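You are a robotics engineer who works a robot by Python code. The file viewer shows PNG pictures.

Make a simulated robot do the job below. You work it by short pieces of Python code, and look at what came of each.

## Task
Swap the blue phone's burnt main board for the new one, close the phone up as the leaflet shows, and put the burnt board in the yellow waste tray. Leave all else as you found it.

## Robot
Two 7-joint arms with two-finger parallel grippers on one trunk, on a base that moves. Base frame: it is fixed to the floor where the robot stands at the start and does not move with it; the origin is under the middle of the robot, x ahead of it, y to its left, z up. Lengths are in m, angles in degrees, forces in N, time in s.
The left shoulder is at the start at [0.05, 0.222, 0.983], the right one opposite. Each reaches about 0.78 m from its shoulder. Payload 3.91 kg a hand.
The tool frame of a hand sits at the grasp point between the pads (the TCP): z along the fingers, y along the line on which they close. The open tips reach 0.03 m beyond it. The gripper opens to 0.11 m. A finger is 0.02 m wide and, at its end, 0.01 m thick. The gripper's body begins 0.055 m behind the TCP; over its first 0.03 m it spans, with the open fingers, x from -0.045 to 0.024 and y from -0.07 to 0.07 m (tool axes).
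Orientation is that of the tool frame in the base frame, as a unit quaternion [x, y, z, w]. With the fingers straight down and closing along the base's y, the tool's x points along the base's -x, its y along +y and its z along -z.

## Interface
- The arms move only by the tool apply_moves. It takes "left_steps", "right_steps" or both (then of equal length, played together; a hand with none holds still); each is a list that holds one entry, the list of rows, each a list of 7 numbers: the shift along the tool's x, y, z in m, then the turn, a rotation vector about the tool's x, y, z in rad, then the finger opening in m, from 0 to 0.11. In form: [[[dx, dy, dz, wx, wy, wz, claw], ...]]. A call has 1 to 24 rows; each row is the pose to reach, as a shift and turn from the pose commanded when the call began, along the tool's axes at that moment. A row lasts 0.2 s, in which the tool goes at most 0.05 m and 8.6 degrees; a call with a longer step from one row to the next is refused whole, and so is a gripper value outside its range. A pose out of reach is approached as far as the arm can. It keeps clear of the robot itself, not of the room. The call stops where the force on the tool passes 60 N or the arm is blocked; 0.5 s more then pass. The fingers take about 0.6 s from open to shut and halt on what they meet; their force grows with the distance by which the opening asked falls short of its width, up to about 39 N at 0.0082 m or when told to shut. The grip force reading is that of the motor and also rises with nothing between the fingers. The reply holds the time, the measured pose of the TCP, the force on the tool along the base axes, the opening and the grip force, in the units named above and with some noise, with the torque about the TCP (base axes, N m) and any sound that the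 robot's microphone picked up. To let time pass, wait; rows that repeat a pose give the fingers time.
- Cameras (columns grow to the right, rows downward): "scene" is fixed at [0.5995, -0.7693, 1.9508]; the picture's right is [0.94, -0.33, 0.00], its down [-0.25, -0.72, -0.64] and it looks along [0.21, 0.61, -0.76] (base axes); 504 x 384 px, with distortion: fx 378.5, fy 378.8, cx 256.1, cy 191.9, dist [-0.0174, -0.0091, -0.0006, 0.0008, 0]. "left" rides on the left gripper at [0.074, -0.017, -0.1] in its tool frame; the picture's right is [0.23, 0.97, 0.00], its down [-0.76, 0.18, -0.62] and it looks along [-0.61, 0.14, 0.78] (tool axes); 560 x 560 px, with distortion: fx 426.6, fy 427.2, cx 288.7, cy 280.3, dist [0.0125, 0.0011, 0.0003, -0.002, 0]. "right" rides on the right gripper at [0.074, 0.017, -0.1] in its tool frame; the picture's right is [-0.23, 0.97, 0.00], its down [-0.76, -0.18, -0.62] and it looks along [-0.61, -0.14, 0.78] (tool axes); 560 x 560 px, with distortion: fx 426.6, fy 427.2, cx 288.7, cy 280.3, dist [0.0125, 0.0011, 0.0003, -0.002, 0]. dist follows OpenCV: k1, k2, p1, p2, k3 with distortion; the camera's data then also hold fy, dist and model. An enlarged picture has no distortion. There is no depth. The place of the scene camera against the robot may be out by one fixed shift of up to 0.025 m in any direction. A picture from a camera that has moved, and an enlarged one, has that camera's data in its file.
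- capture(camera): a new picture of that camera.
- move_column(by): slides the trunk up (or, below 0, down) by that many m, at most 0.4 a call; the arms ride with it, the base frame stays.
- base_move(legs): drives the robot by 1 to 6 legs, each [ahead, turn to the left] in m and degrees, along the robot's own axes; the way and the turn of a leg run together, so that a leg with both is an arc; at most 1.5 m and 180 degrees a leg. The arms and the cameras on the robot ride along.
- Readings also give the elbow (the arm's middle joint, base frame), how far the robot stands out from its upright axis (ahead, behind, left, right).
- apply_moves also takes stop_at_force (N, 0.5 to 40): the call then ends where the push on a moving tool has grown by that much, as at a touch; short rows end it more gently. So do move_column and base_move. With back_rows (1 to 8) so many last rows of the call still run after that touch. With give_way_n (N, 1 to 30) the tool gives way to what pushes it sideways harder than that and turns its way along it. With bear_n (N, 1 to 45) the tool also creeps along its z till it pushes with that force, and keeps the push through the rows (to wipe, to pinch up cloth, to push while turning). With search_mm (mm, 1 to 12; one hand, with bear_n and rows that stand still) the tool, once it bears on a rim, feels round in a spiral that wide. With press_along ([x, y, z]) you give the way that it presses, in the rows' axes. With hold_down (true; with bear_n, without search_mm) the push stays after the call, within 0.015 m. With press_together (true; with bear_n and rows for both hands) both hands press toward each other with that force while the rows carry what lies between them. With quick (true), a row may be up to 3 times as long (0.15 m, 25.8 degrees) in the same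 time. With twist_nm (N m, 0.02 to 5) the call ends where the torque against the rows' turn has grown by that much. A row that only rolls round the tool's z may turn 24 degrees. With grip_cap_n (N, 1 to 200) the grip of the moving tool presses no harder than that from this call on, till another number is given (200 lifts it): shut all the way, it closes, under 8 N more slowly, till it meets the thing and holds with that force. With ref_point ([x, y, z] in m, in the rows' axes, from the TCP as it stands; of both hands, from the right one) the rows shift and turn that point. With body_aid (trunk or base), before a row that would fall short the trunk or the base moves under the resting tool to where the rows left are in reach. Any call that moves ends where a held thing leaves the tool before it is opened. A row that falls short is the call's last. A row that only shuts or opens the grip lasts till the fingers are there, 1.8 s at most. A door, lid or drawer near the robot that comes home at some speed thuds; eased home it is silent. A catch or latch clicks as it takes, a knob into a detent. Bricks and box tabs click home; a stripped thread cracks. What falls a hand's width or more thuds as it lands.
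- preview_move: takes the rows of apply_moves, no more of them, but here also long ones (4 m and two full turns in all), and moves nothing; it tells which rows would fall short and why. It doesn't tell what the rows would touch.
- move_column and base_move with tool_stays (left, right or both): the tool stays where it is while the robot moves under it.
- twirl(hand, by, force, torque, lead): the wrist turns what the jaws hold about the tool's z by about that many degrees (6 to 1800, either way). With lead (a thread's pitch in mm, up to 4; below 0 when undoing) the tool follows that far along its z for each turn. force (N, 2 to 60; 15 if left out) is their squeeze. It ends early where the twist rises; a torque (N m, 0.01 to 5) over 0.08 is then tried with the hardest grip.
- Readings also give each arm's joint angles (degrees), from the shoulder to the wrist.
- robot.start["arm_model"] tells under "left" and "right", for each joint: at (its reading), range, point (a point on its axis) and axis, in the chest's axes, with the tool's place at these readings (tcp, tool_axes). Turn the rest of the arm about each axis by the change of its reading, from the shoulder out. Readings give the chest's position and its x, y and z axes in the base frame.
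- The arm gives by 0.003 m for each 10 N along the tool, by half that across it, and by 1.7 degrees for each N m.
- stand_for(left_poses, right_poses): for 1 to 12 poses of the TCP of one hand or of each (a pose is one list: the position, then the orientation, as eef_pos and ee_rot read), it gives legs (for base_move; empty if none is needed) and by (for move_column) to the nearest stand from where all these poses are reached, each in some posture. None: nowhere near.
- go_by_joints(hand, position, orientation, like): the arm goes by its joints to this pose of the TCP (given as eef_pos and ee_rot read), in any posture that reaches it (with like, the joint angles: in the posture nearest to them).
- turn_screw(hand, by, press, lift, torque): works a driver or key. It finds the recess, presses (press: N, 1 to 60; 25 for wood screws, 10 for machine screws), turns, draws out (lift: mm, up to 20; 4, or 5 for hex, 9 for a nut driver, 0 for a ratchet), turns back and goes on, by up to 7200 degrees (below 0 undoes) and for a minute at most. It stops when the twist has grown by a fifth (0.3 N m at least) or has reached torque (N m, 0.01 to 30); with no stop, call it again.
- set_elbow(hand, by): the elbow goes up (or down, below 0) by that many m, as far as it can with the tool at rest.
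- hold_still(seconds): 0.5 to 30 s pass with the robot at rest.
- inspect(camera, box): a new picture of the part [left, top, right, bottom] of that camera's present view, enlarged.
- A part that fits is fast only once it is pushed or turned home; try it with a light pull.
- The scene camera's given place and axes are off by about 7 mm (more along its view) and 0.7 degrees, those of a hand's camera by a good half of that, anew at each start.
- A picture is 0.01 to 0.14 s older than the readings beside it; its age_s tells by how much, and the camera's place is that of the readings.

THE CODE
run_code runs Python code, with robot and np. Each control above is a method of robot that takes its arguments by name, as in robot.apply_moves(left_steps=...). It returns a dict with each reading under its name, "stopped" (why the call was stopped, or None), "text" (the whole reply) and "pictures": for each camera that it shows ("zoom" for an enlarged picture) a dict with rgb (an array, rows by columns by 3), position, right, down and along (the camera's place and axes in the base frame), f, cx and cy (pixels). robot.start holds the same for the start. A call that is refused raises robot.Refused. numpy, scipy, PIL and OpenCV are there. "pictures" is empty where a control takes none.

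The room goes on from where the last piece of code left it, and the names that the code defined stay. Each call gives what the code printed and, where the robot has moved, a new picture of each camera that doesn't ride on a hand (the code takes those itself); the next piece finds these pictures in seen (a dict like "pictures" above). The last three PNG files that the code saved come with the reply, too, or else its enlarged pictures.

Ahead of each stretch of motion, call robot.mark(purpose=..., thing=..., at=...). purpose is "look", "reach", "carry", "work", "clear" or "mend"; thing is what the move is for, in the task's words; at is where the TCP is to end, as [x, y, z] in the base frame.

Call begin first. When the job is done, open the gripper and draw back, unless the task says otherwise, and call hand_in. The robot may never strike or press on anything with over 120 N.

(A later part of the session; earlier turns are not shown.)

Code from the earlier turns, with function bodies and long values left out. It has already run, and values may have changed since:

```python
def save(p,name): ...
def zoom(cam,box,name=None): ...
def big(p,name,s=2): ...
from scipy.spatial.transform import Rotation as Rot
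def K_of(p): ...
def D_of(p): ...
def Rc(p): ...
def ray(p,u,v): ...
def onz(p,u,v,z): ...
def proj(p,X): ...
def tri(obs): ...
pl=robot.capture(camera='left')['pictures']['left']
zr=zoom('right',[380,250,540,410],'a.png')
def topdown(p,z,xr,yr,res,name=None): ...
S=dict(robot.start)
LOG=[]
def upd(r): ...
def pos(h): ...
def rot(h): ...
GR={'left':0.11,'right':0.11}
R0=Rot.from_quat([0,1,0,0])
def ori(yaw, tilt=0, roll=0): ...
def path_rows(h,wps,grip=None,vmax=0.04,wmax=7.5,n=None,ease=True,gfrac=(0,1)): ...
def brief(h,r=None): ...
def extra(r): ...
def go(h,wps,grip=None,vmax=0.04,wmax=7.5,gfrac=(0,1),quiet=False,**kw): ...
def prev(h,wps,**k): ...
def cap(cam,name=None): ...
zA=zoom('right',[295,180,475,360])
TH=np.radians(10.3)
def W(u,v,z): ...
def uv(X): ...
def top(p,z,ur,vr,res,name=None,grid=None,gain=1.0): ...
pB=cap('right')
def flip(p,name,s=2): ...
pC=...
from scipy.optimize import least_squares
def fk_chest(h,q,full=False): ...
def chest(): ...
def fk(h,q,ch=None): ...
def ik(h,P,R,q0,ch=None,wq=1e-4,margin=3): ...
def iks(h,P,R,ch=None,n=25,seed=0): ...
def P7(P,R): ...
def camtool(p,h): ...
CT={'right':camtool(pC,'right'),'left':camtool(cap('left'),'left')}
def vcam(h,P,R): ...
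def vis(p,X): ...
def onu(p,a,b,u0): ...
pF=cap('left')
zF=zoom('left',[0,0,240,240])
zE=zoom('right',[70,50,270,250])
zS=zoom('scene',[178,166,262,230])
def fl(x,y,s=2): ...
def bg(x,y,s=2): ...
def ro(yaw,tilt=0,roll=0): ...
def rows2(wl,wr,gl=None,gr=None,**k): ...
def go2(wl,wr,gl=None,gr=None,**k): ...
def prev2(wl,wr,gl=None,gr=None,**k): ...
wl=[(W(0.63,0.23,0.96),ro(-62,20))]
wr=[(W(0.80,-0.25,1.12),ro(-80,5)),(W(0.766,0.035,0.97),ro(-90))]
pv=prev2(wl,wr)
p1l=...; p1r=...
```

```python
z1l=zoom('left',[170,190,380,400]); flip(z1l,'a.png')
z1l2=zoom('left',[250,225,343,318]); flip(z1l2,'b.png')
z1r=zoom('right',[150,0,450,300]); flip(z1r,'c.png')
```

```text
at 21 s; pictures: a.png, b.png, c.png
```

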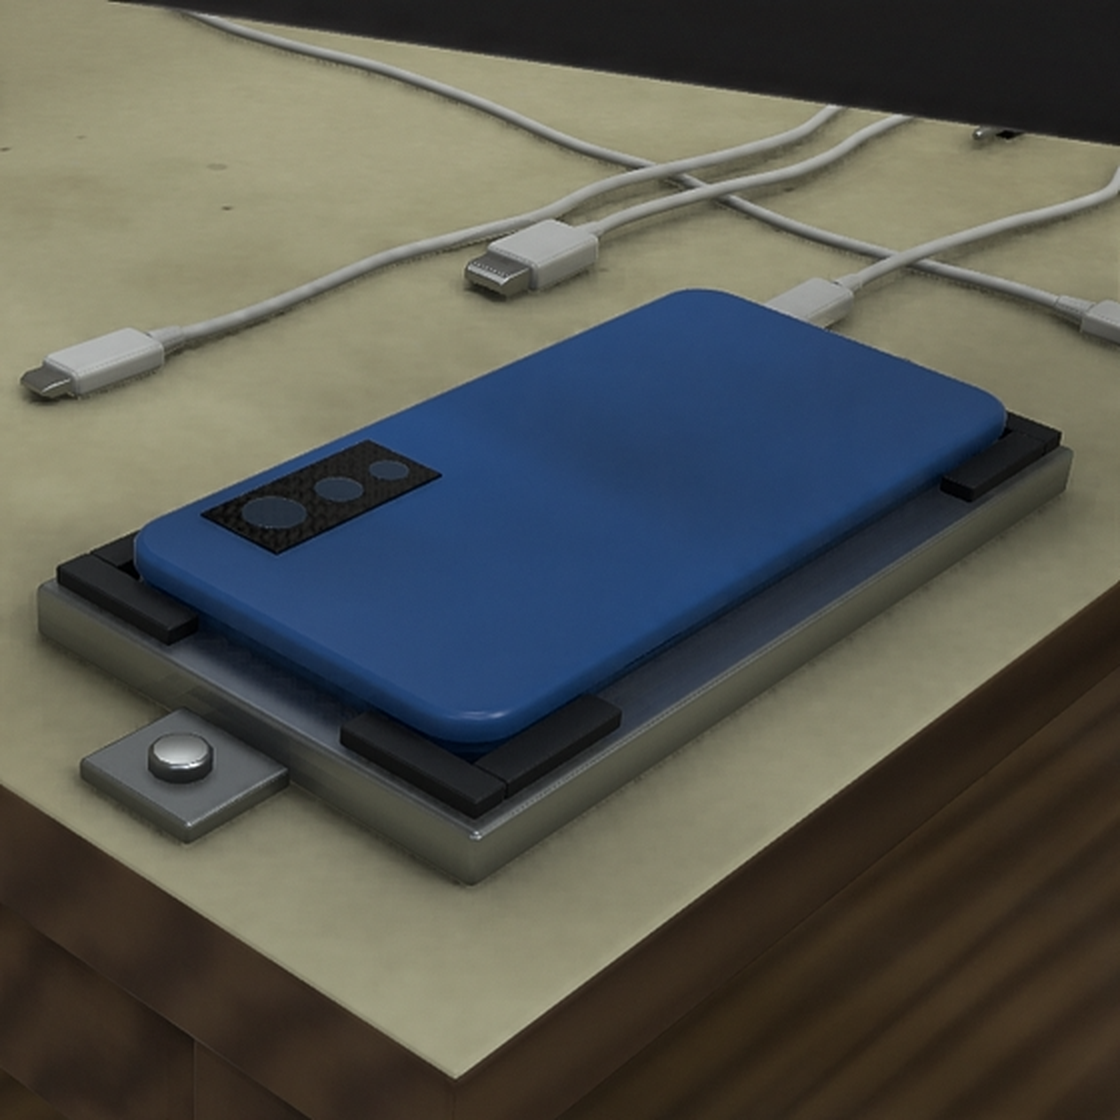

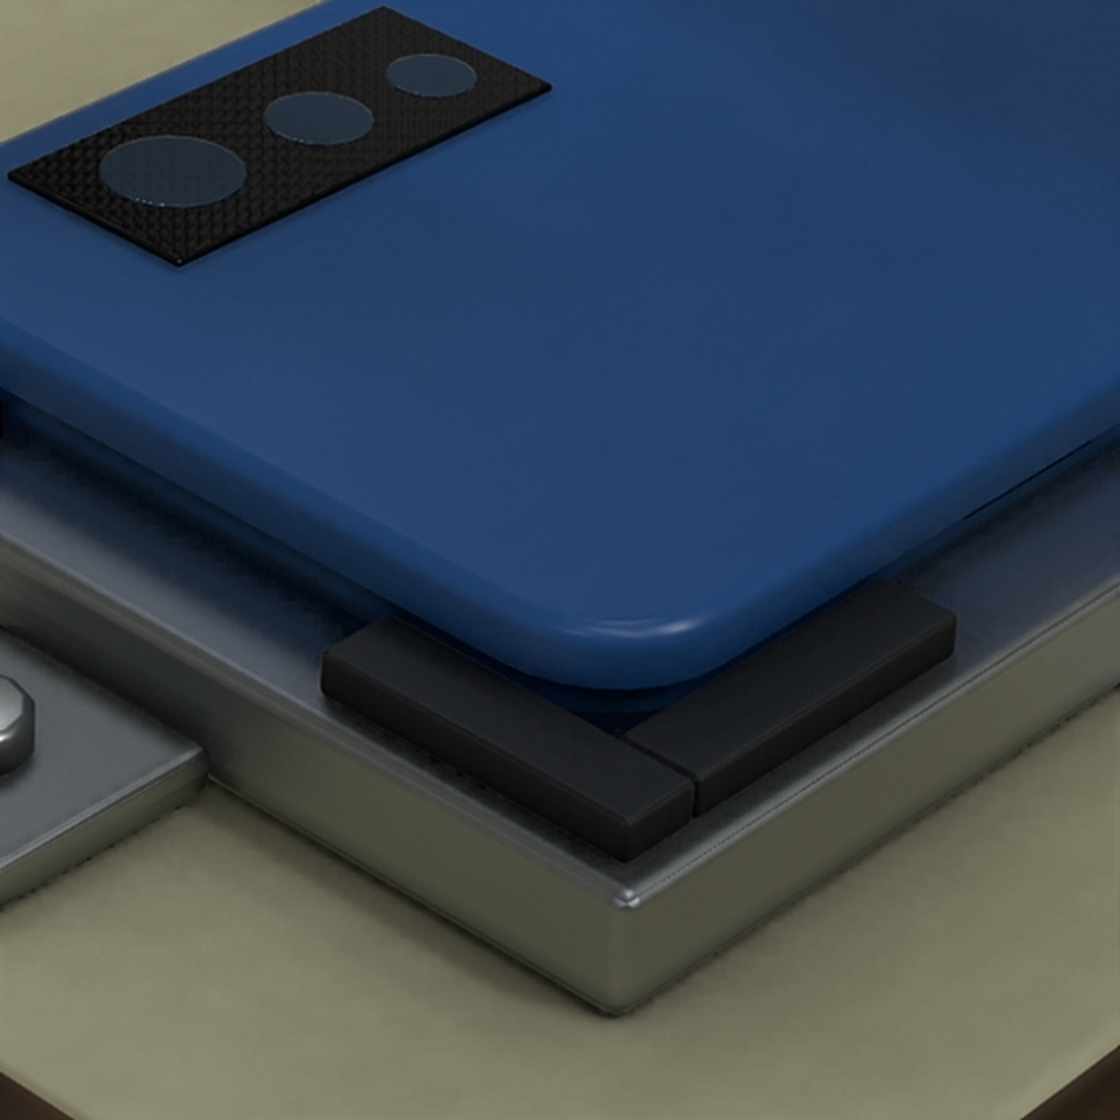

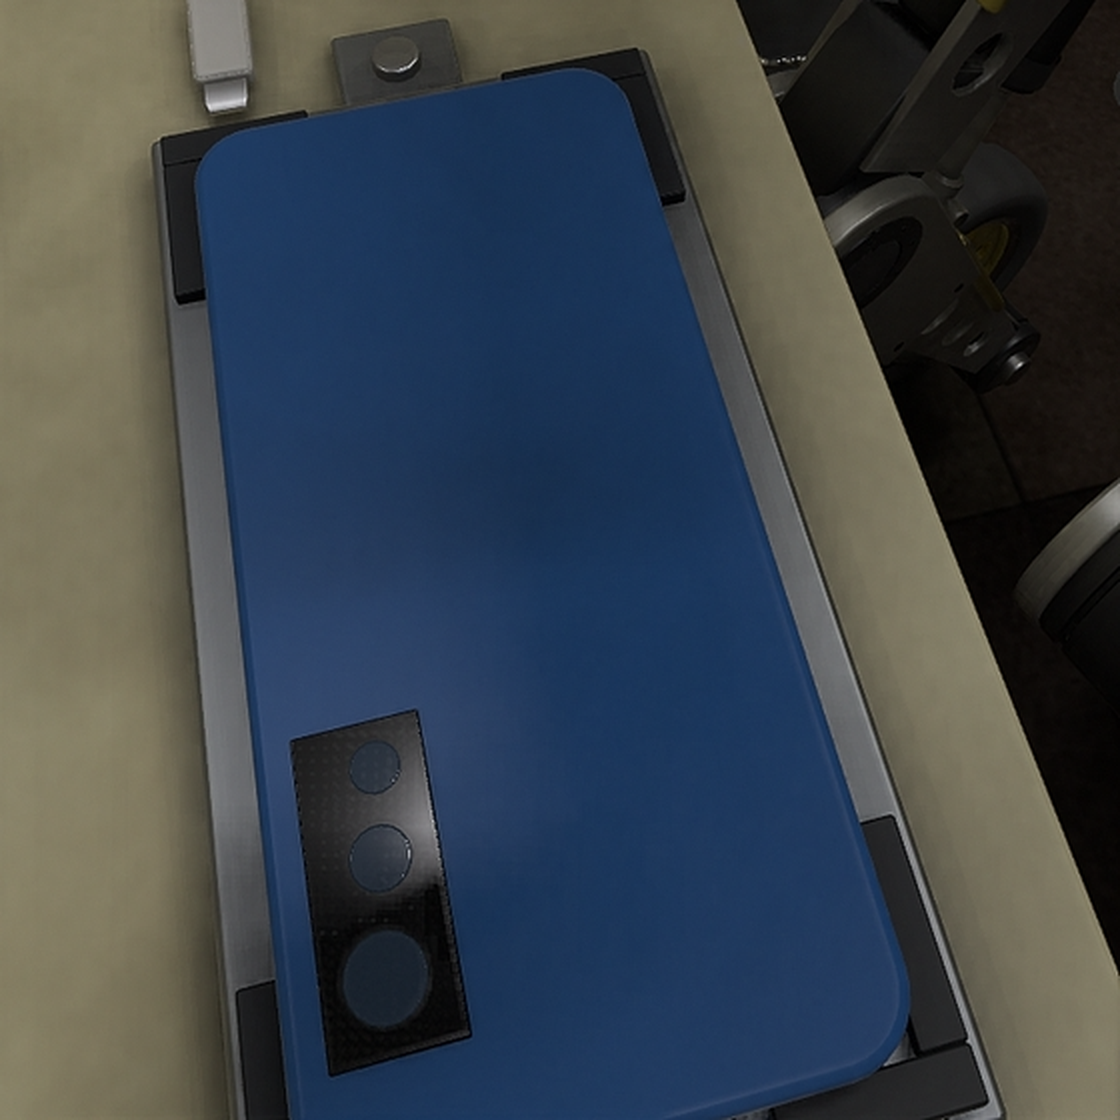

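```python
fr1=zoom('right',[410,145,510,245]); flip(fr1,'a.png')
fr2=zoom('right',[80,210,180,310]); flip(fr2,'b.png')
print(camtool(p1r,'right'),camtool(p1l,'left'))
```

```text
(array([ 0.0729,  0.0165, -0.1013]), array([[-0.2292,  0.9735, -0.0016],
       [-0.7612, -0.1802, -0.623 ],
       [-0.6067, -0.1416,  0.7823]])) (array([ 0.0748, -0.0168, -0.1001]), array([[ 0.2298,  0.9733, -0.0018],
       [-0.7621,  0.1788, -0.6223],
       [-0.6053,  0.1444,  0.7828]]))
at 21 s; pictures: a.png, b.png
```

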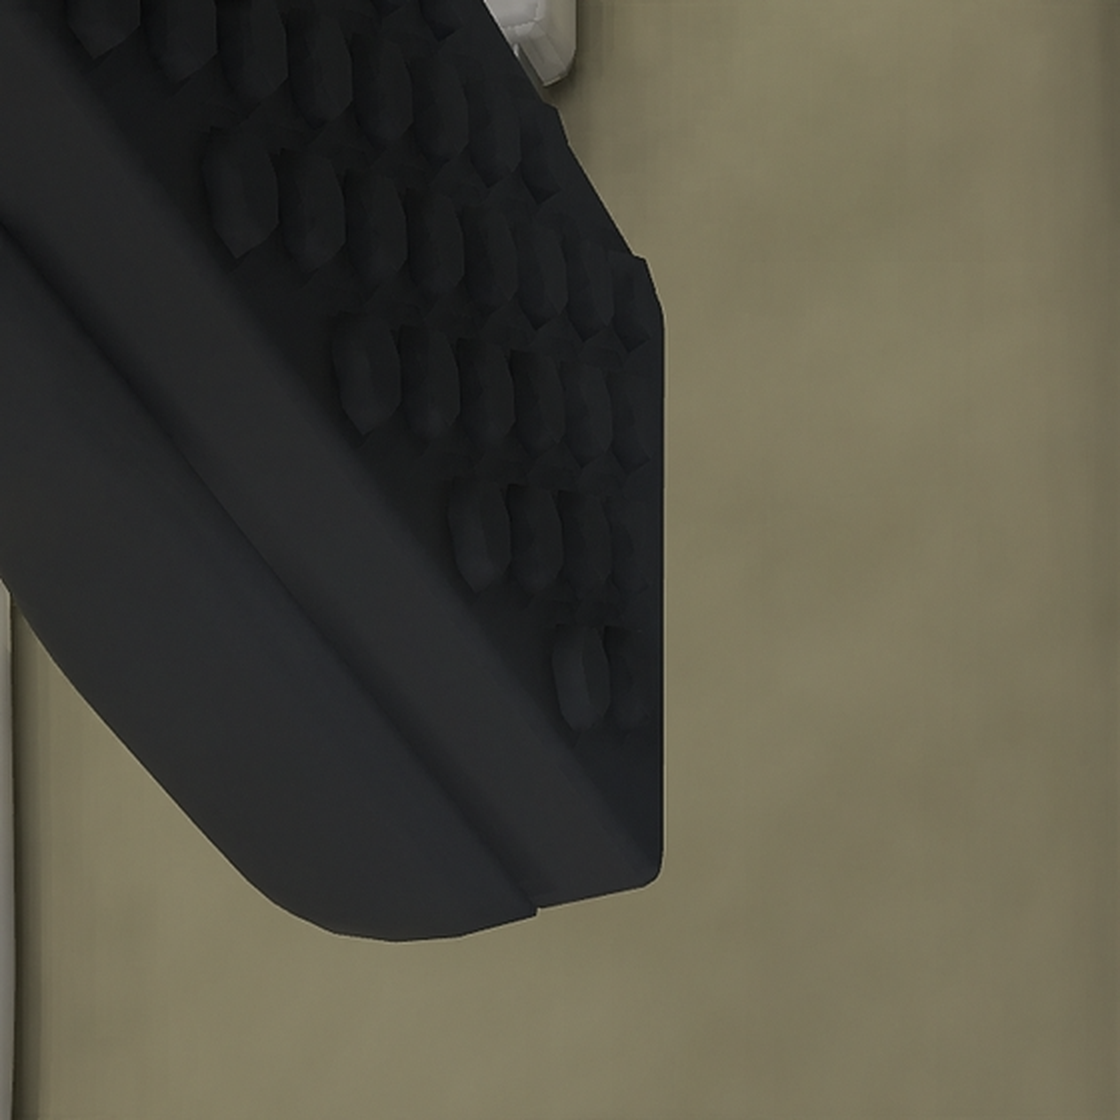

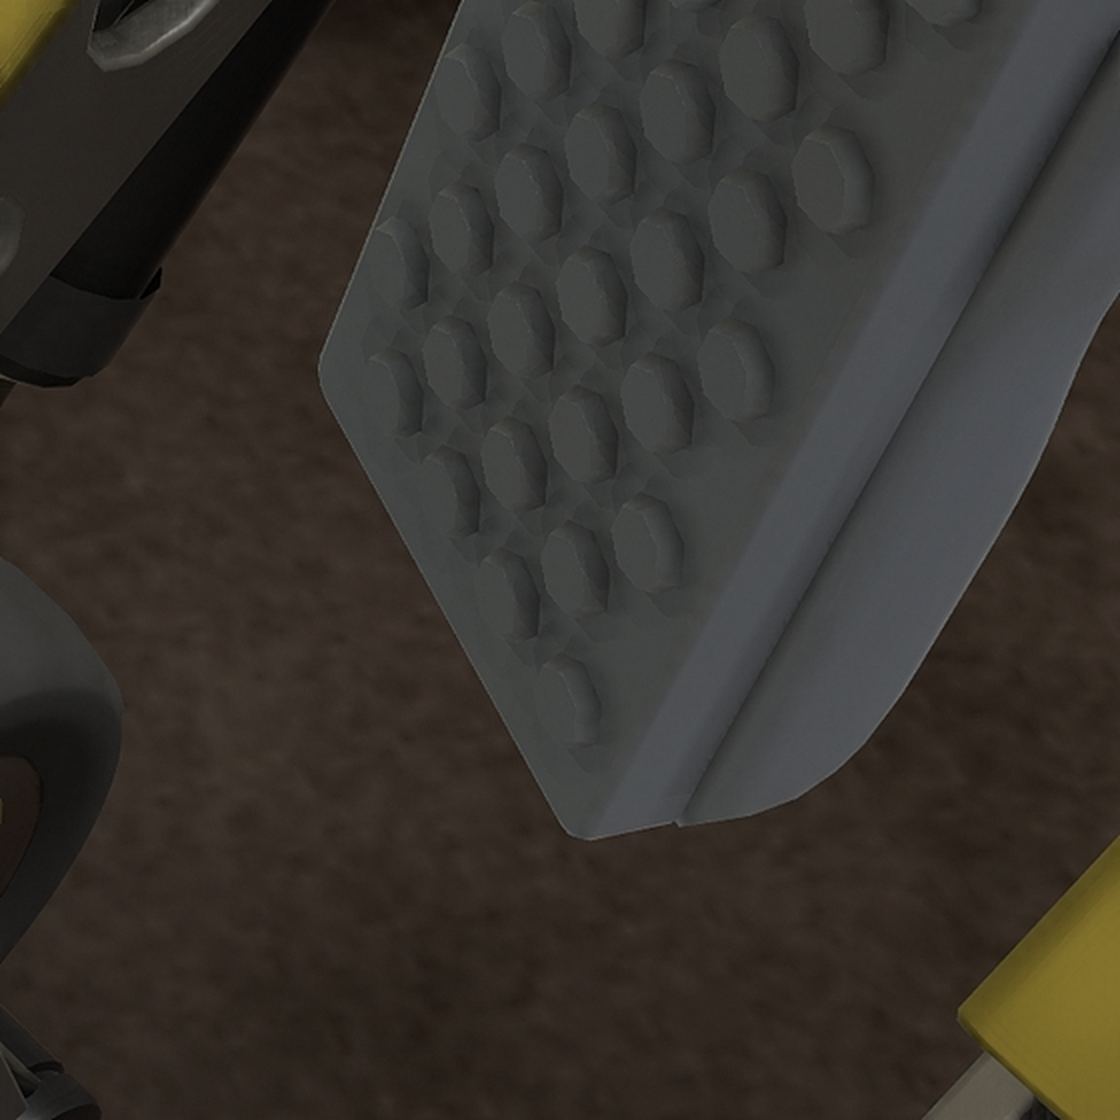

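```python
fl1=zoom('left',[410,215,510,315]); flip(fl1,'a.png')
fl2=zoom('left',[50,135,150,235]); flip(fl2,'b.png')
zT=zoom('scene',[320,320,404,384])
```

```text
at 21 s; pictures: a.png, b.png
```

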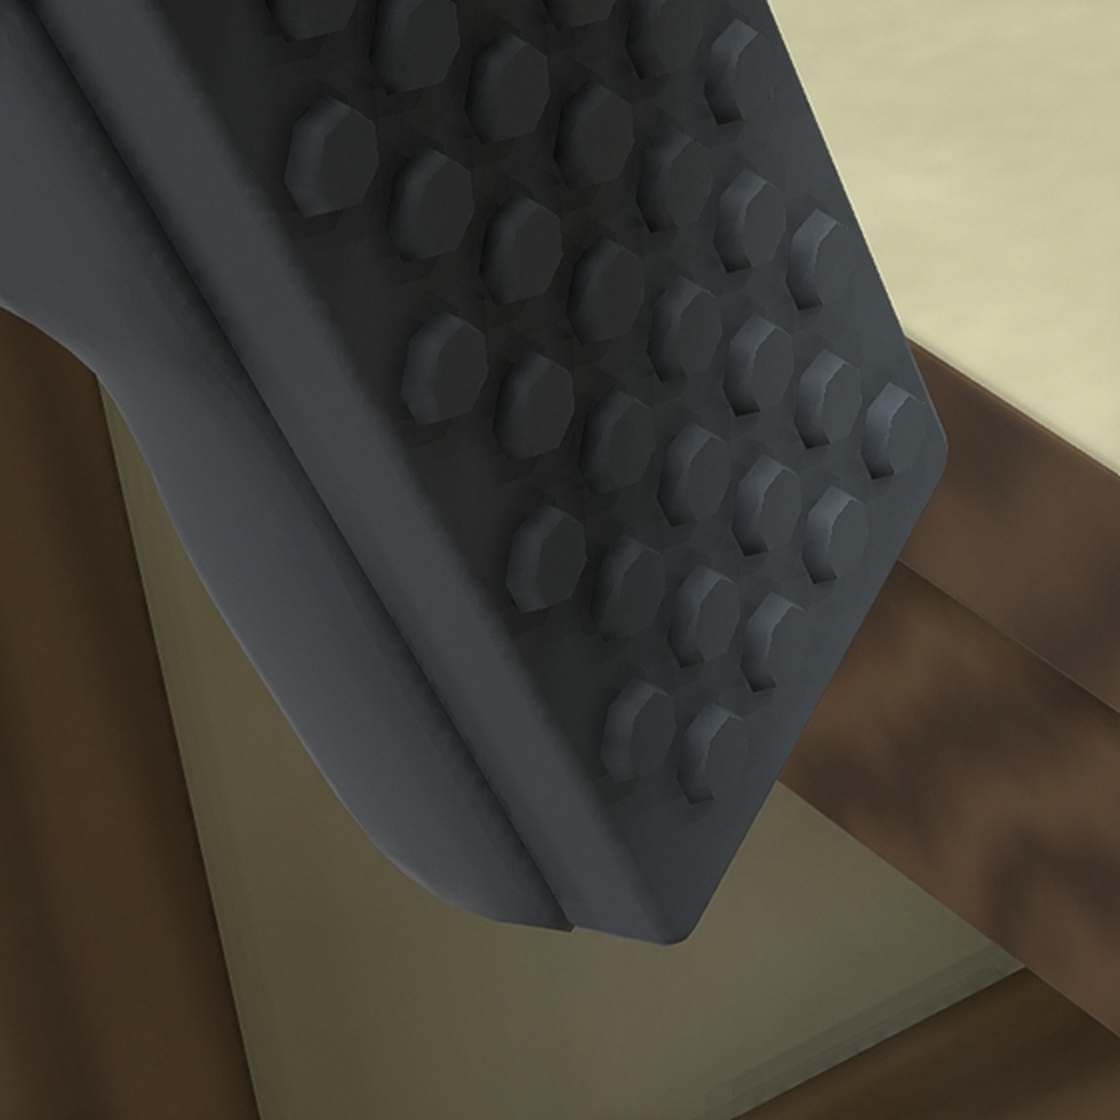

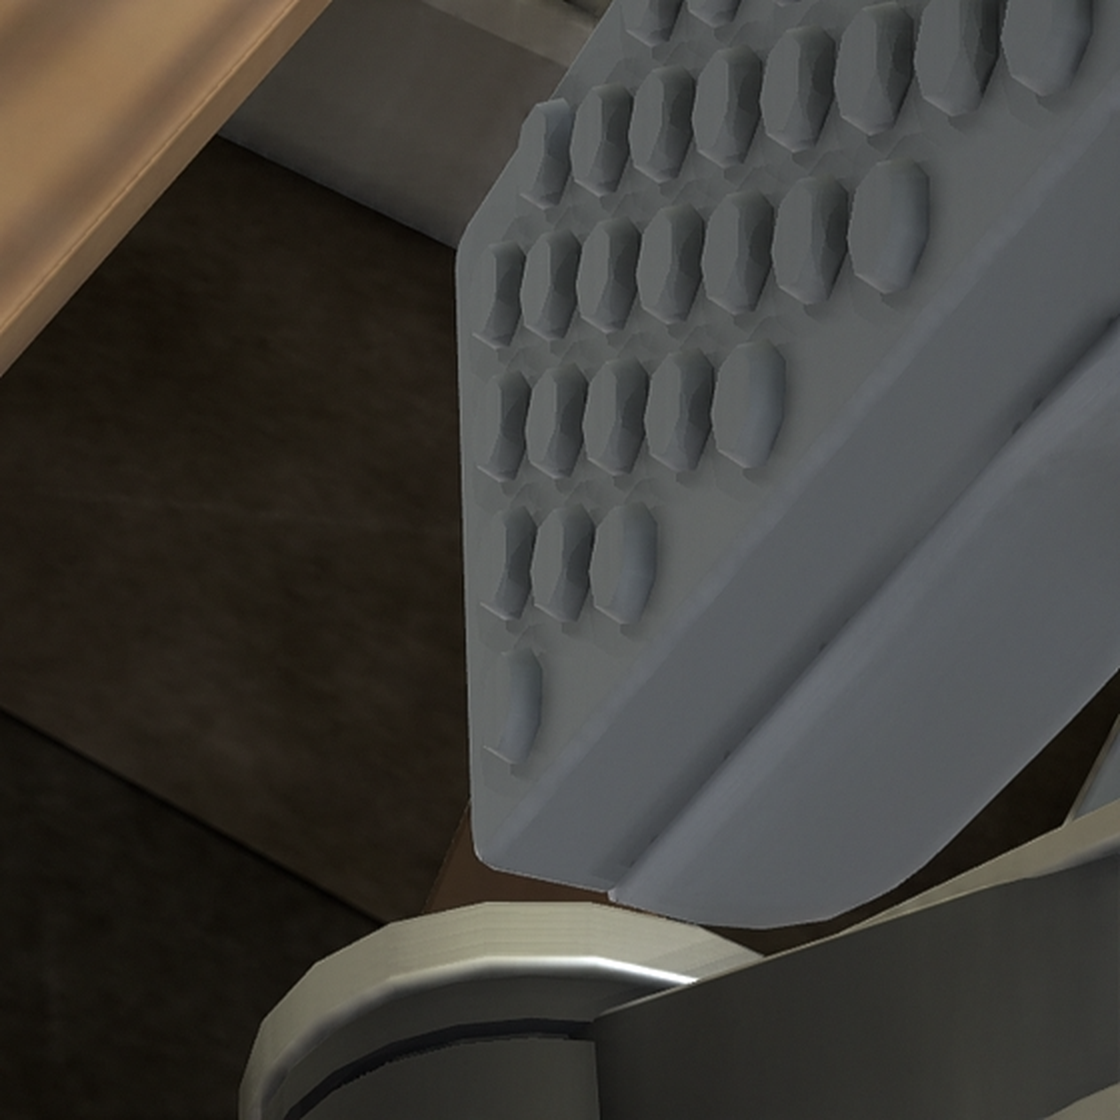

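```python
for l in LOG: print(l['time_s'],l['left_eef_pos'],l['left_ee_rot'],l['right_eef_pos'])
for p in (pl,pF,p1l): print(p['position'],p['right'],p['along'],p.get('age_s'))
print(pB['position'],pC['position'],p1r['position'],z1r['position'],fr1['position'])
```

```text
1.9 [0.3357, 0.2241, 1.0352] [-0.001, 1.0, 0.0, 0.001] [0.4697, -0.3189, 1.1793]
3.4 [0.3357, 0.224, 1.0353] [-0.001, 1.0, 0.0, 0.001] [0.3704, -0.3777, 1.1804]
5.7 [0.3357, 0.2241, 1.0353] [-0.001, 1.0, 0.0, 0.001] [0.3705, -0.3789, 1.1799]
8.0 [0.3357, 0.2241, 1.0353] [-0.001, 1.0, 0.0, 0.001] [0.3709, -0.3787, 1.1798]
10.4 [0.4007, -0.046, 1.0365] [0.345, 0.939, 0.0, 0.0] [0.0379, -0.5288, 1.18]
12.2 [0.4017, -0.0461, 1.136] [0.345, 0.939, 0.0, 0.0] [0.0382, -0.5292, 1.2779]
17.2 [0.6054, 0.2187, 1.1356] [-0.279, 0.96, 0.0, -0.001] [0.9588, -0.2728, 1.2786]
20.6 [0.5789, 0.3373, 0.9607] [0.43, 0.886, -0.076, 0.158] [0.7474, 0.1736, 0.9691]
[0.2625 0.2068 1.1357] [-0.2288  0.9735  0.001 ] [ 0.6061  0.1433 -0.7823] 0.028
[0.5527 0.1641 1.2365] [-0.7137  0.7005 -0.0005] [ 0.4383  0.4461 -0.7803] 0.04
[0.5008 0.4091 1.0288] [ 0.6307  0.7723 -0.0764] [ 0.6327 -0.5687 -0.5256] 0.031
[ 0.3736 -0.2699  1.2462] [ 0.4362 -0.315   1.2666] [0.7511 0.2483 1.0704] [0.7511 0.2483 1.0704] [0.7511 0.2483 1.0704]
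at 21 s; pictures: none, as the robot has not moved
```

```python
PIC={}; OBS=[]
def addpic(name,cam,p,grp=None): PIC[name]=(cam,p,grp or name)
def addobs(name,d,f=fl):
    for k,xy in d.items(): OBS.append((name,k,)+tuple(f(*xy)))
idf=lambda x,y:(x,y)
addpic('zF','left',zF); addobs('zF',dict(boltL=(127,268),camTL=(361,211),camBL=(327,273),camBR=(512,379),camTR=(544,311),L1=(384,260),L2=(443,301),L3=(493,335)))
addpic('zS','scene',zS,'scene'); addobs('zS',dict(boltL=(305,161),boltR=(592,590),camTL=(442,167),camBL=(394,187),camBR=(450,269),camTR=(497,249),L1=(431,193),L2=(445,223),L3=(458,247),corner=(91,222)),bg)
addpic('z1l','left',z1l,'1l'); addobs('z1l',dict(camTL=(201,513),camBL=(276,553),camBR=(442,475),camTR=(369,440),boltL=(180,749),corner=(457,1078),L1=(274,513),L2=(339,489),L3=(389,469)))
addpic('z1l2','left',z1l2,'1l'); addobs('z1l2',dict(camTL=(8,175),camBL=(180,262),camBR=(551,87),camTR=(384,7),L1=(173,171),L2=(318,118),L3=(431,76)))
addpic('z1r','right',z1r); addobs('z1r',dict(camTL=(331,1076),camBL=(471,1037),camBR=(417,709),camTR=(290,741),L1=(386,979),L2=(381,858),L3=(375,767),boltR=(396,54)))
addpic('zr','right',zr); addobs('zr',dict(boltR=(351,278)),idf)
addpic('zA','right',zA); addobs('zA',dict(H1=(100,745),H2=(150,702),H3=(197,661),H4=(242,622),H5=(286,584),tFR=(1063,323),tBR=(542,279),nb1=(845,408),nb2=(891,356),nb3=(1000,364),nb4=(957,418)))
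addpic('zE','right',zE); addobs('zE',dict(H1=(239,841),H2=(245,766),H3=(250,696),H4=(256,630),H5=(261,567),tFR=(857,129),tBR=(207,102),nb1=(693,259),nb2=(686,182),nb3=(821,186),nb4=(838,265)))
addpic('zT','scene',zT,'scene'); addobs('zT',dict(H1=(625,285),H2=(691,359),H3=(759,435),H4=(828,513),H5=(898,592)),bg)
NOM={'right':(np.array([0.074,0.017,-0.1]),None),'left':(np.array([0.074,-0.017,-0.1]),None)}
for h in NOM:
    A=np.mean([CT[h][1],camtool({'right':p1r,'left':p1l}[h],h)[1]],0); u_,s_,vt=np.linalg.svd(A); NOM[h]=(NOM[h][0],u_@vt)
# finger obs: (cam, zoom pic, (sx, sy), opening, u, v)
FOB=[('right',fr1,(1,1),0.11)+fl(662,882),('right',fr1,(-1,1),0.11)+fl(665,312),('right',fr2,(1,-1),0.11)+fl(577,842),('right',fr2,(-1,-1),0.11)+fl(315,374),
     ('left',fl1,(1,1),0.11)+fl(683,946),('left',fl1,(-1,1),0.11)+fl(951,452),('left',fl2,(1,-1),0.11)+fl(475,862),('left',fl2,(-1,-1),0.11)+fl(455,250)]
def pin(p,c):
    x=c[...,0]/c[...,2];y=c[...,1]/c[...,2];k=D_of(p);r2=x*x+y*y;rad=1+k[0]*r2+k[1]*r2*r2
    return np.stack([p['f']*(x*rad+2*k[2]*x*y+k[3]*(r2+2*x*x))+p['cx'],p.get('fy',p['f'])*(y*rad+k[2]*(r2+2*y*y)+2*k[3]*x*y)+p['cy']],-1)
CAL={c:np.zeros(6) for c in('left','right','scene')}; LM={}; PD={}; FP=np.array([0.01,0.03,0.0])
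def corr(p,cam,d=None,cal=None):
    cal=CAL[cam] if cal is None else cal
    A=Rc(p); u_,s_,vt=np.linalg.svd(A); A=u_@vt
    o=np.array(p['position'])+A.T@cal[:3]; A=Rot.from_rotvec(cal[3:]).as_matrix().T@A
    if d is not None: o=o+d[:3]; A=A@Rot.from_rotvec(d[3:]).as_matrix().T
    q=dict(p); q.update(position=o,right=A[0],down=A[1],along=A[2]); return q
def BA(sp=0.0003,sr=0.0005,verbose=True):
    global FP
    cams=['left','right','scene']; lms=sorted({o[1] for o in OBS}); gs=sorted({PIC[o[0]][2] for o in OBS}-{'scene'})
    x0=np.concatenate([CAL[c] for c in cams]+[FP]+[LM[l] if l in LM else tri([(PIC[o[0]][1],o[2],o[3]) for o in OBS if o[1]==l])[0] for l in lms]+[PD.get(g,np.zeros(6)) for g in gs])
    def un(x):
        cal={c:x[6*i:6*i+6] for i,c in enumerate(cams)}; fp=x[18:21]; k=21
        L={l:x[k+3*i:k+3*i+3] for i,l in enumerate(lms)}; k+=3*len(lms)
        return cal,fp,L,{g:x[k+6*i:k+6*i+6] for i,g in enumerate(gs)}
    def res(x,det=False):
        cal,fp,L,D=un(x); out=[]; P={n:corr(p,c,D.get(g),cal[c]) for n,(c,p,g) in PIC.items()}
        for n,l,u,v in OBS:
            p=P[n]; out.append((pin(p,Rc(p)@(L[l]-p['position']))-[u,v])/0.6)
        for h,p,(sx,sy),w,u,v in FOB:
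            t,A=NOM[h]; q=corr(dict(p,position=t,right=A[0],down=A[1],along=A[2]),h,None,cal[h])
            X=np.array([sx*fp[0],sy*(w/2+fp[2]),fp[1]]); out.append((pin(q,Rc(q)@(X-q['position']))-[u,v])/1.5)
        if det: return out
        for c in cams: out.append(cal[c]/([0.003]*3+[0.005]*3 if c!='scene' else [0.012]*3+[0.01]*3))
        out.append((fp-[0.01,0.03,0])/[0.001,0.0007,0.0007])
        for g in gs: out.append(D[g]/([sp]*3+[sr]*3))
        return np.concatenate(out)
    s=least_squares(res,x0,x_scale=1e-3,loss='soft_l1',f_scale=2); cal,FP,L,D=un(s.x); CAL.update(cal); LM.update(L); PD.update(D)
    if verbose:
        print('cost',s.cost,'FP',FP)
        for c in cams: print(c,cal[c][:3]*1000,np.degrees(cal[c][3:]))
        for g in gs: print(g,(D[g][:3]*1000).round(2),np.degrees(D[g][3:]).round(3))
        o=res(s.x,True)
        print([(a[0],a[1],b.round(1)) for a,b in zip(OBS,o) if np.abs(b).max()>2]); print(np.array(o[len(OBS):]).round(1).tolist())
BA()
for l in LM: print(l,uv(LM[l]))
```

```text
cost 25.415387984249893 FP [0.0096 0.0302 0.001 ]
left [ 0.9186 -1.7791  6.2051] [0.0774 0.2407 0.0577]
right [ 0.2705 -2.7302 -1.4327] [-0.0709  0.0423  0.17  ]
scene [-4.3482 -4.3214 -8.4754] [-0.2254  0.4938  0.2791]
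1l [ 0.06 -0.17  0.44] [-0.019 -0.018 -0.008]
z1r [ 0.17  0.42 -0.26] [ 0.018 -0.005  0.008]
zA [ 0.01  0.05 -0.05] [0.006 0.006 0.008]
zE [-0.   -0.06  0.05] [-0.008 -0.002 -0.003]
zF [-0.47 -0.03 -0.23] [-0.001  0.037 -0.003]
zr [ 0.15 -0.15  0.11] [-0.005 -0.014 -0.012]
[]
[[-0.4, -0.4], [0.5, 0.7], [0.7, 0.5], [-0.9, -0.6], [0.0, -0.1], [-0.1, -1.3], [0.6, -0.1], [-0.8, 1.4]]
H1 [ 0.9295 -0.7205  0.8292]
H2 [ 0.9315 -0.7424  0.8294]
H3 [ 0.9336 -0.7643  0.8294]
H4 [ 0.9356 -0.7861  0.8294]
H5 [ 0.9375 -0.808   0.8297]
L1 [0.803  0.0711 0.8394]
L2 [0.8015 0.057  0.8394]
L3 [0.8006 0.0455 0.8393]
boltL [0.7769 0.1162 0.8261]
boltR [ 0.7778 -0.0906  0.8259]
camBL [0.7936 0.0797 0.839 ]
camBR [0.794  0.0388 0.8387]
camTL [0.8112 0.0799 0.8389]
camTR [0.8116 0.039  0.8388]
corner [0.7055 0.1336 0.8184]
nb1 [ 0.8249 -0.9622  0.8288]
nb2 [ 0.8276 -0.9985  0.8305]
nb3 [ 0.7859 -1.0027  0.8312]
nb4 [ 0.7821 -0.965   0.8302]
tBR [ 0.9879 -1.0102  0.835 ]
tFR [ 0.7743 -1.0292  0.8358]
at 21 s; pictures: none, as the robot has not moved
```

```python
def toolpose(p,h):
    A=Rc(p); u_,s_,vt=np.linalg.svd(A); A=u_@vt; t,An=NOM[h]; R=A.T@An
    return np.array(p['position'])-R@t, Rot.from_matrix(R)
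TP={}
def sync(*hs):
    for h in hs or ('left','right'): TP[h]=toolpose(robot.capture(camera=h)['pictures'][h],h)
def pos(h): return TP[h][0].copy()
def rot(h): return TP[h][1]
_upd=upd
def upd(r):
    _upd(r); sync(); return r
sync()
def rpy(h):
    R=rot(h); E=(R*R0.inv()).as_euler('ZXY',degrees=True); return np.array([E[0]-np.degrees(TH),-E[2],E[1]]).round(2)
def brief(h,r=None):
    print(h,'t',S['time_s'],'uvz',uv(pos(h)),'ytr',rpy(h),'F',S[h+'_force'],'w',S[h+'_grip_width'],'ff',S[h+'_finger_force'],'J',S[h+'_joint angles'],'stop',S.get('stopped'))
def extra(r):
    for l in r['text'].split('\n'):
        k=l.split(':')[0]
        if k not in robot.start and 'joints allow' not in k: print('  >',l)
brief('right'); brief('left')
def Zc(cam,box): return corr(zoom(cam,box),cam)
def Cc(cam): return corr(cap(cam),cam)
top(corr(z1r,'right',PD['z1r']),0.837,[0.72,0.835],[-0.1,0.12],0.0002,'a.png',grid=0.01)
top(corr(zF,'left',PD['zF']),0.837,[0.72,0.835],[-0.1,0.12],0.0002,'b.png',grid=0.01);
```

```text
right t 20.6 uvz [0.7658 0.036  0.9705] ytr [-90.22   0.03  -0.17] F [1.0, 0.6, -0.7] w 0.1101 ff 0.0 J [121.7, -13.1, -119.2, 66.5, -45.2, 74.2, -3.1] stop None
left t 20.6 uvz [0.6298 0.2292 0.9606] ytr [-61.98  20.22   0.06] F [-0.7, 0.9, 0.0] w 0.11 ff 0.1 J [-32.4, 101.5, 36.6, 109.0, 117.7, -79.8, -59.9] stop None
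at 21 s; pictures: a.png, b.png
```

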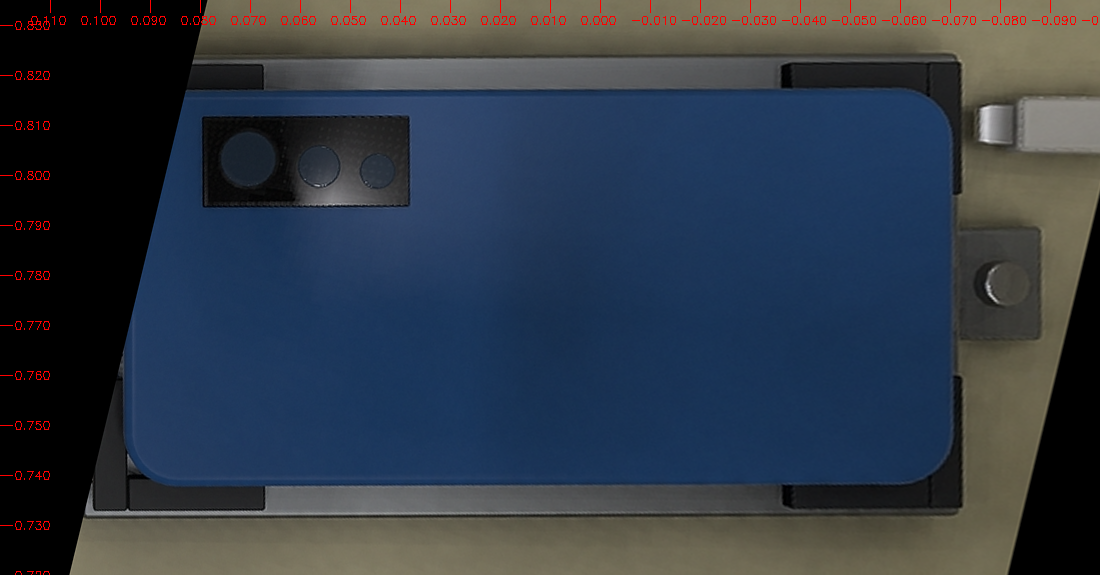

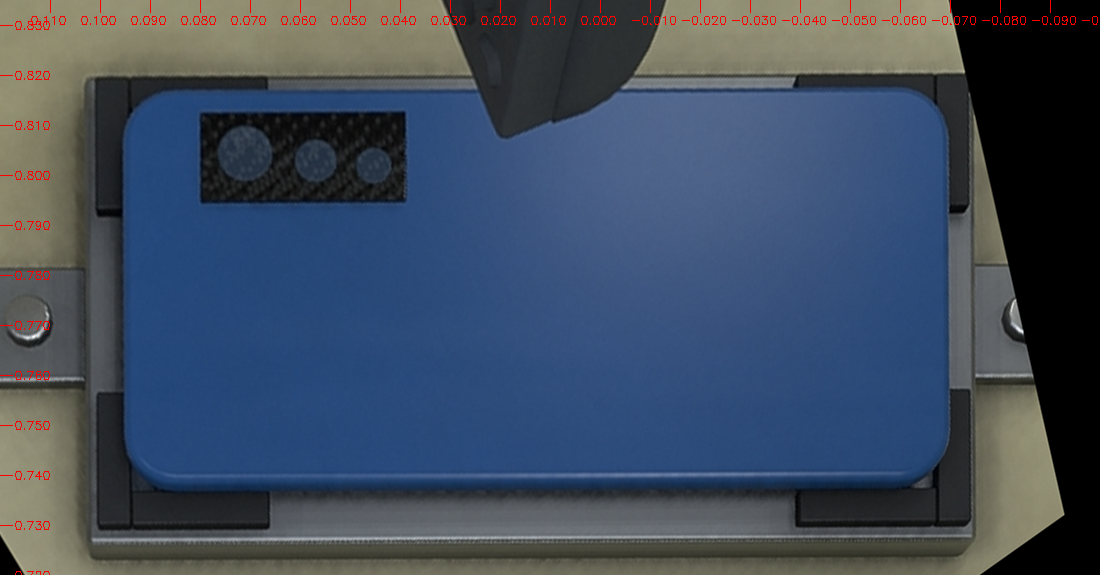

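```python
PY=0.15
robot.mark(purpose='reach',thing='back cover of the blue phone',at=list(W(0.7776,0.0127,0.8645)))
go('right',[(W(0.7776,0.0135,0.895),ro(-90+PY)),(W(0.7776,0.0127,0.8645),ro(-90+PY))],grip=0.092,vmax=0.03)
z2l=zoom('left',[170,220,340,390]); flip(z2l,'a.png'); p2r=cap('right'); flip(p2r,'b.png')
print(uv(S['right_eef_pos']))
```

```text
right t 22.3 uvz [0.778  0.0121 0.8662] ytr [-89.57  -0.39   0.04] F [0.8, 0.6, 0.9] w 0.092 ff 0.1 J [111.5, -9.8, -124.1, 74.6, -56.0, 62.4, 1.1] stop None
[0.7784 0.0126 0.8655]
at 22 s; pictures: scene, a.png, b.png
```

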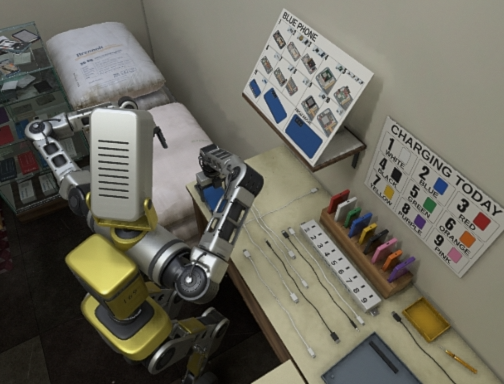

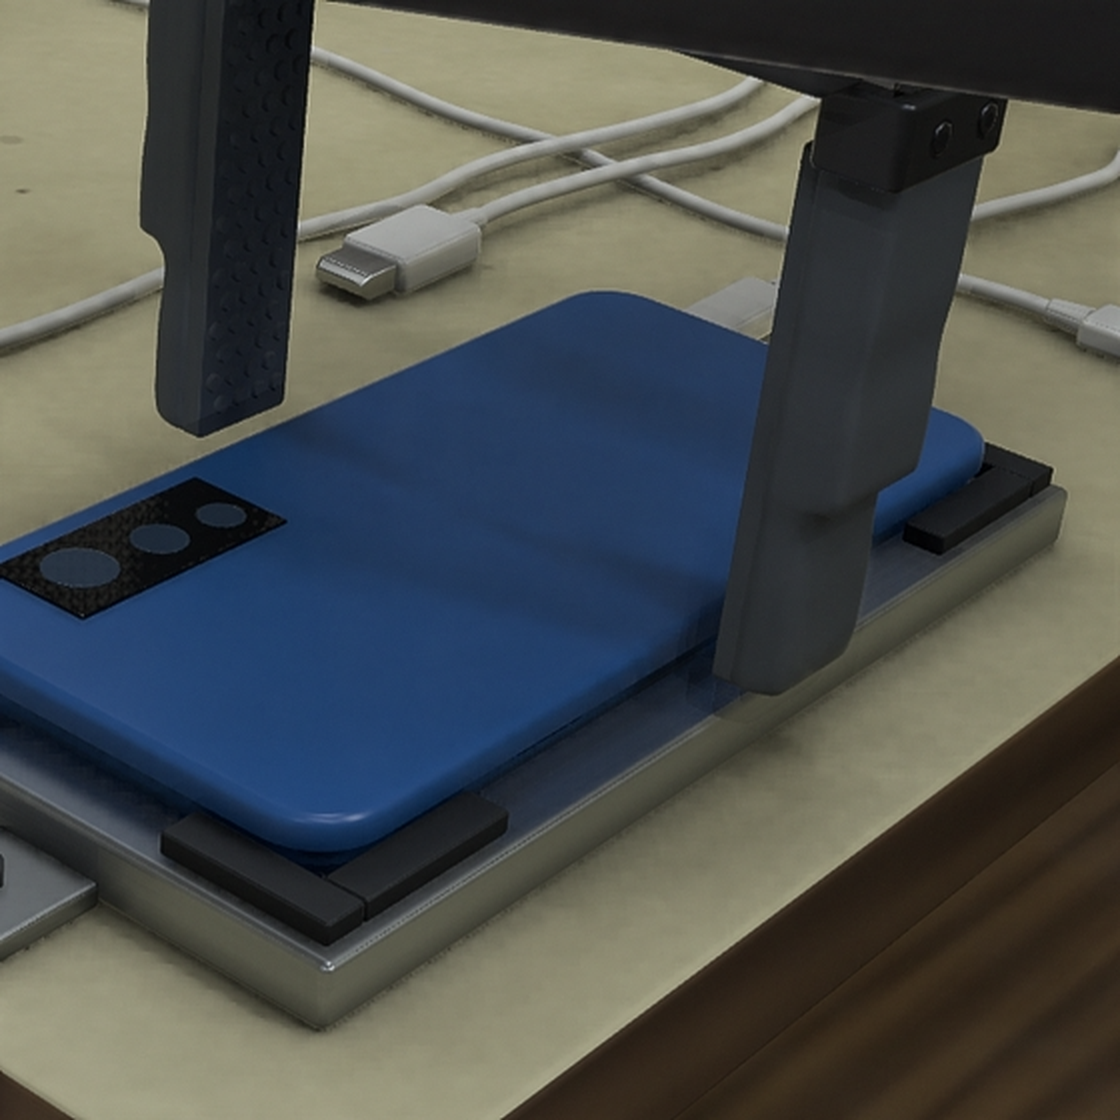

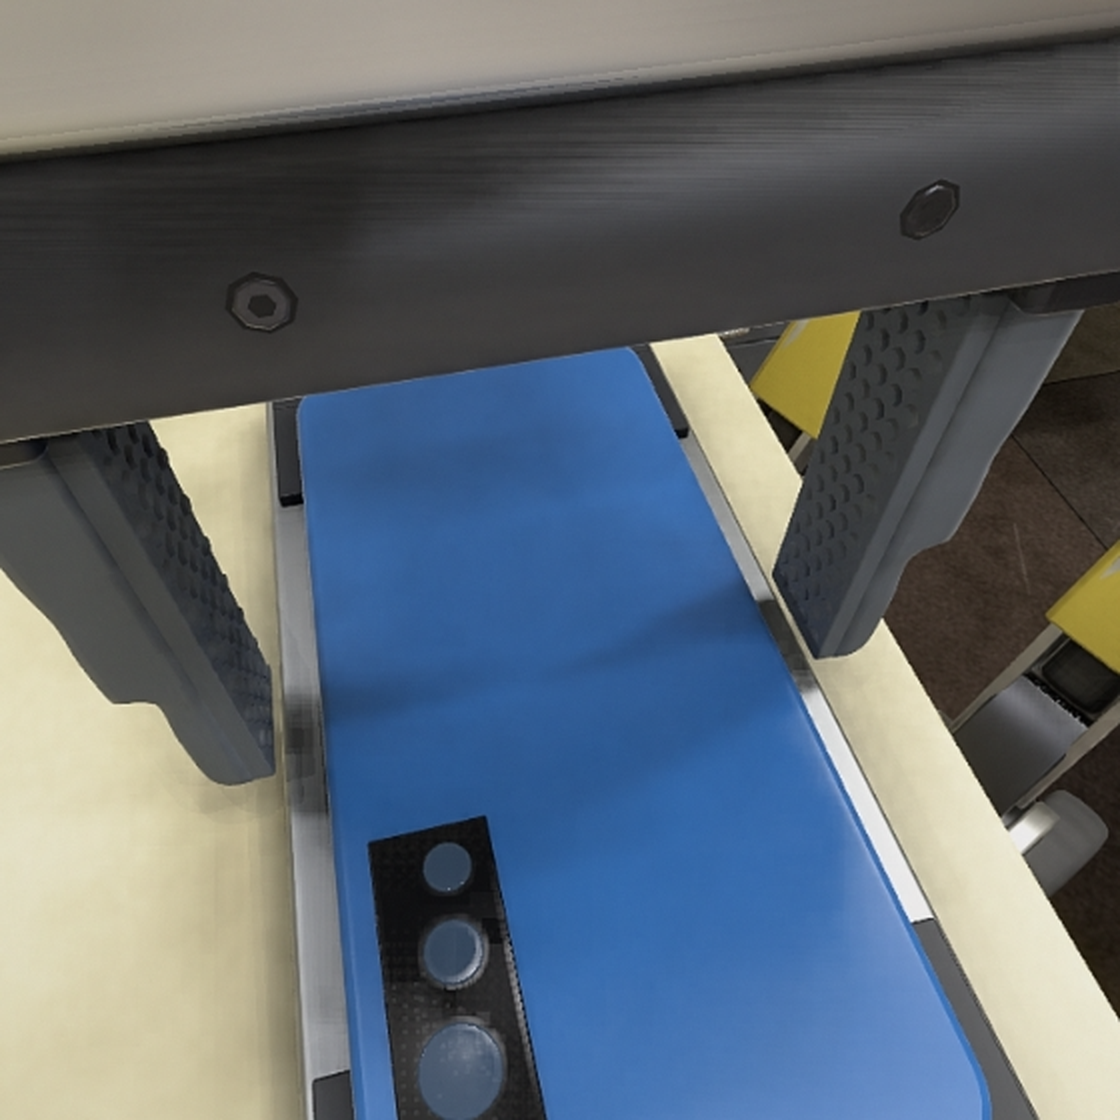

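```python
def tips(h,w=None):
    w=S[h+'_grip_width'] if w is None else w
    return np.array([pos(h)+rot(h).apply([sx*FP[0],sy*(w/2+FP[2]),FP[1]]) for sy in (1,-1) for sx in (1,-1)])
def toflip(q,s=2): return (559-np.array(q))*s+(s-1)/2
print([uv(t) for t in tips('right')])
print(toflip(proj(corr(z2l,'left',PD['1l']),tips('right'))))
z2r=zoom('right',[290,0,450,160]); flip(z2r,'a.png')
print(toflip(proj(corr(z2r,'right'),[LM[k] for k in('camBR','camTR','L1','L2','L3')])))
print(toflip(proj(corr(p2r,'right'),tips('right'))))
```

```text
[array([0.825 , 0.0223, 0.8361]), array([0.8251, 0.003 , 0.8359]), array([0.731 , 0.0216, 0.836 ]), array([0.7311, 0.0023, 0.8359])]
[[200.3077 434.3698]
 [284.3979 398.5742]
 [718.9381 671.2038]
 [796.1469 622.9485]]
[[914.5348  92.6204]
 [509.1549 184.9947]
 [828.799  980.7934]
 [807.5093 567.3834]
 [786.6914 272.1884]]
[[274.3374 774.2298]
 [270.0045 673.5354]
 [814.0853 658.8583]
 [770.9655 574.4892]]
at 22 s; pictures: a.png
```

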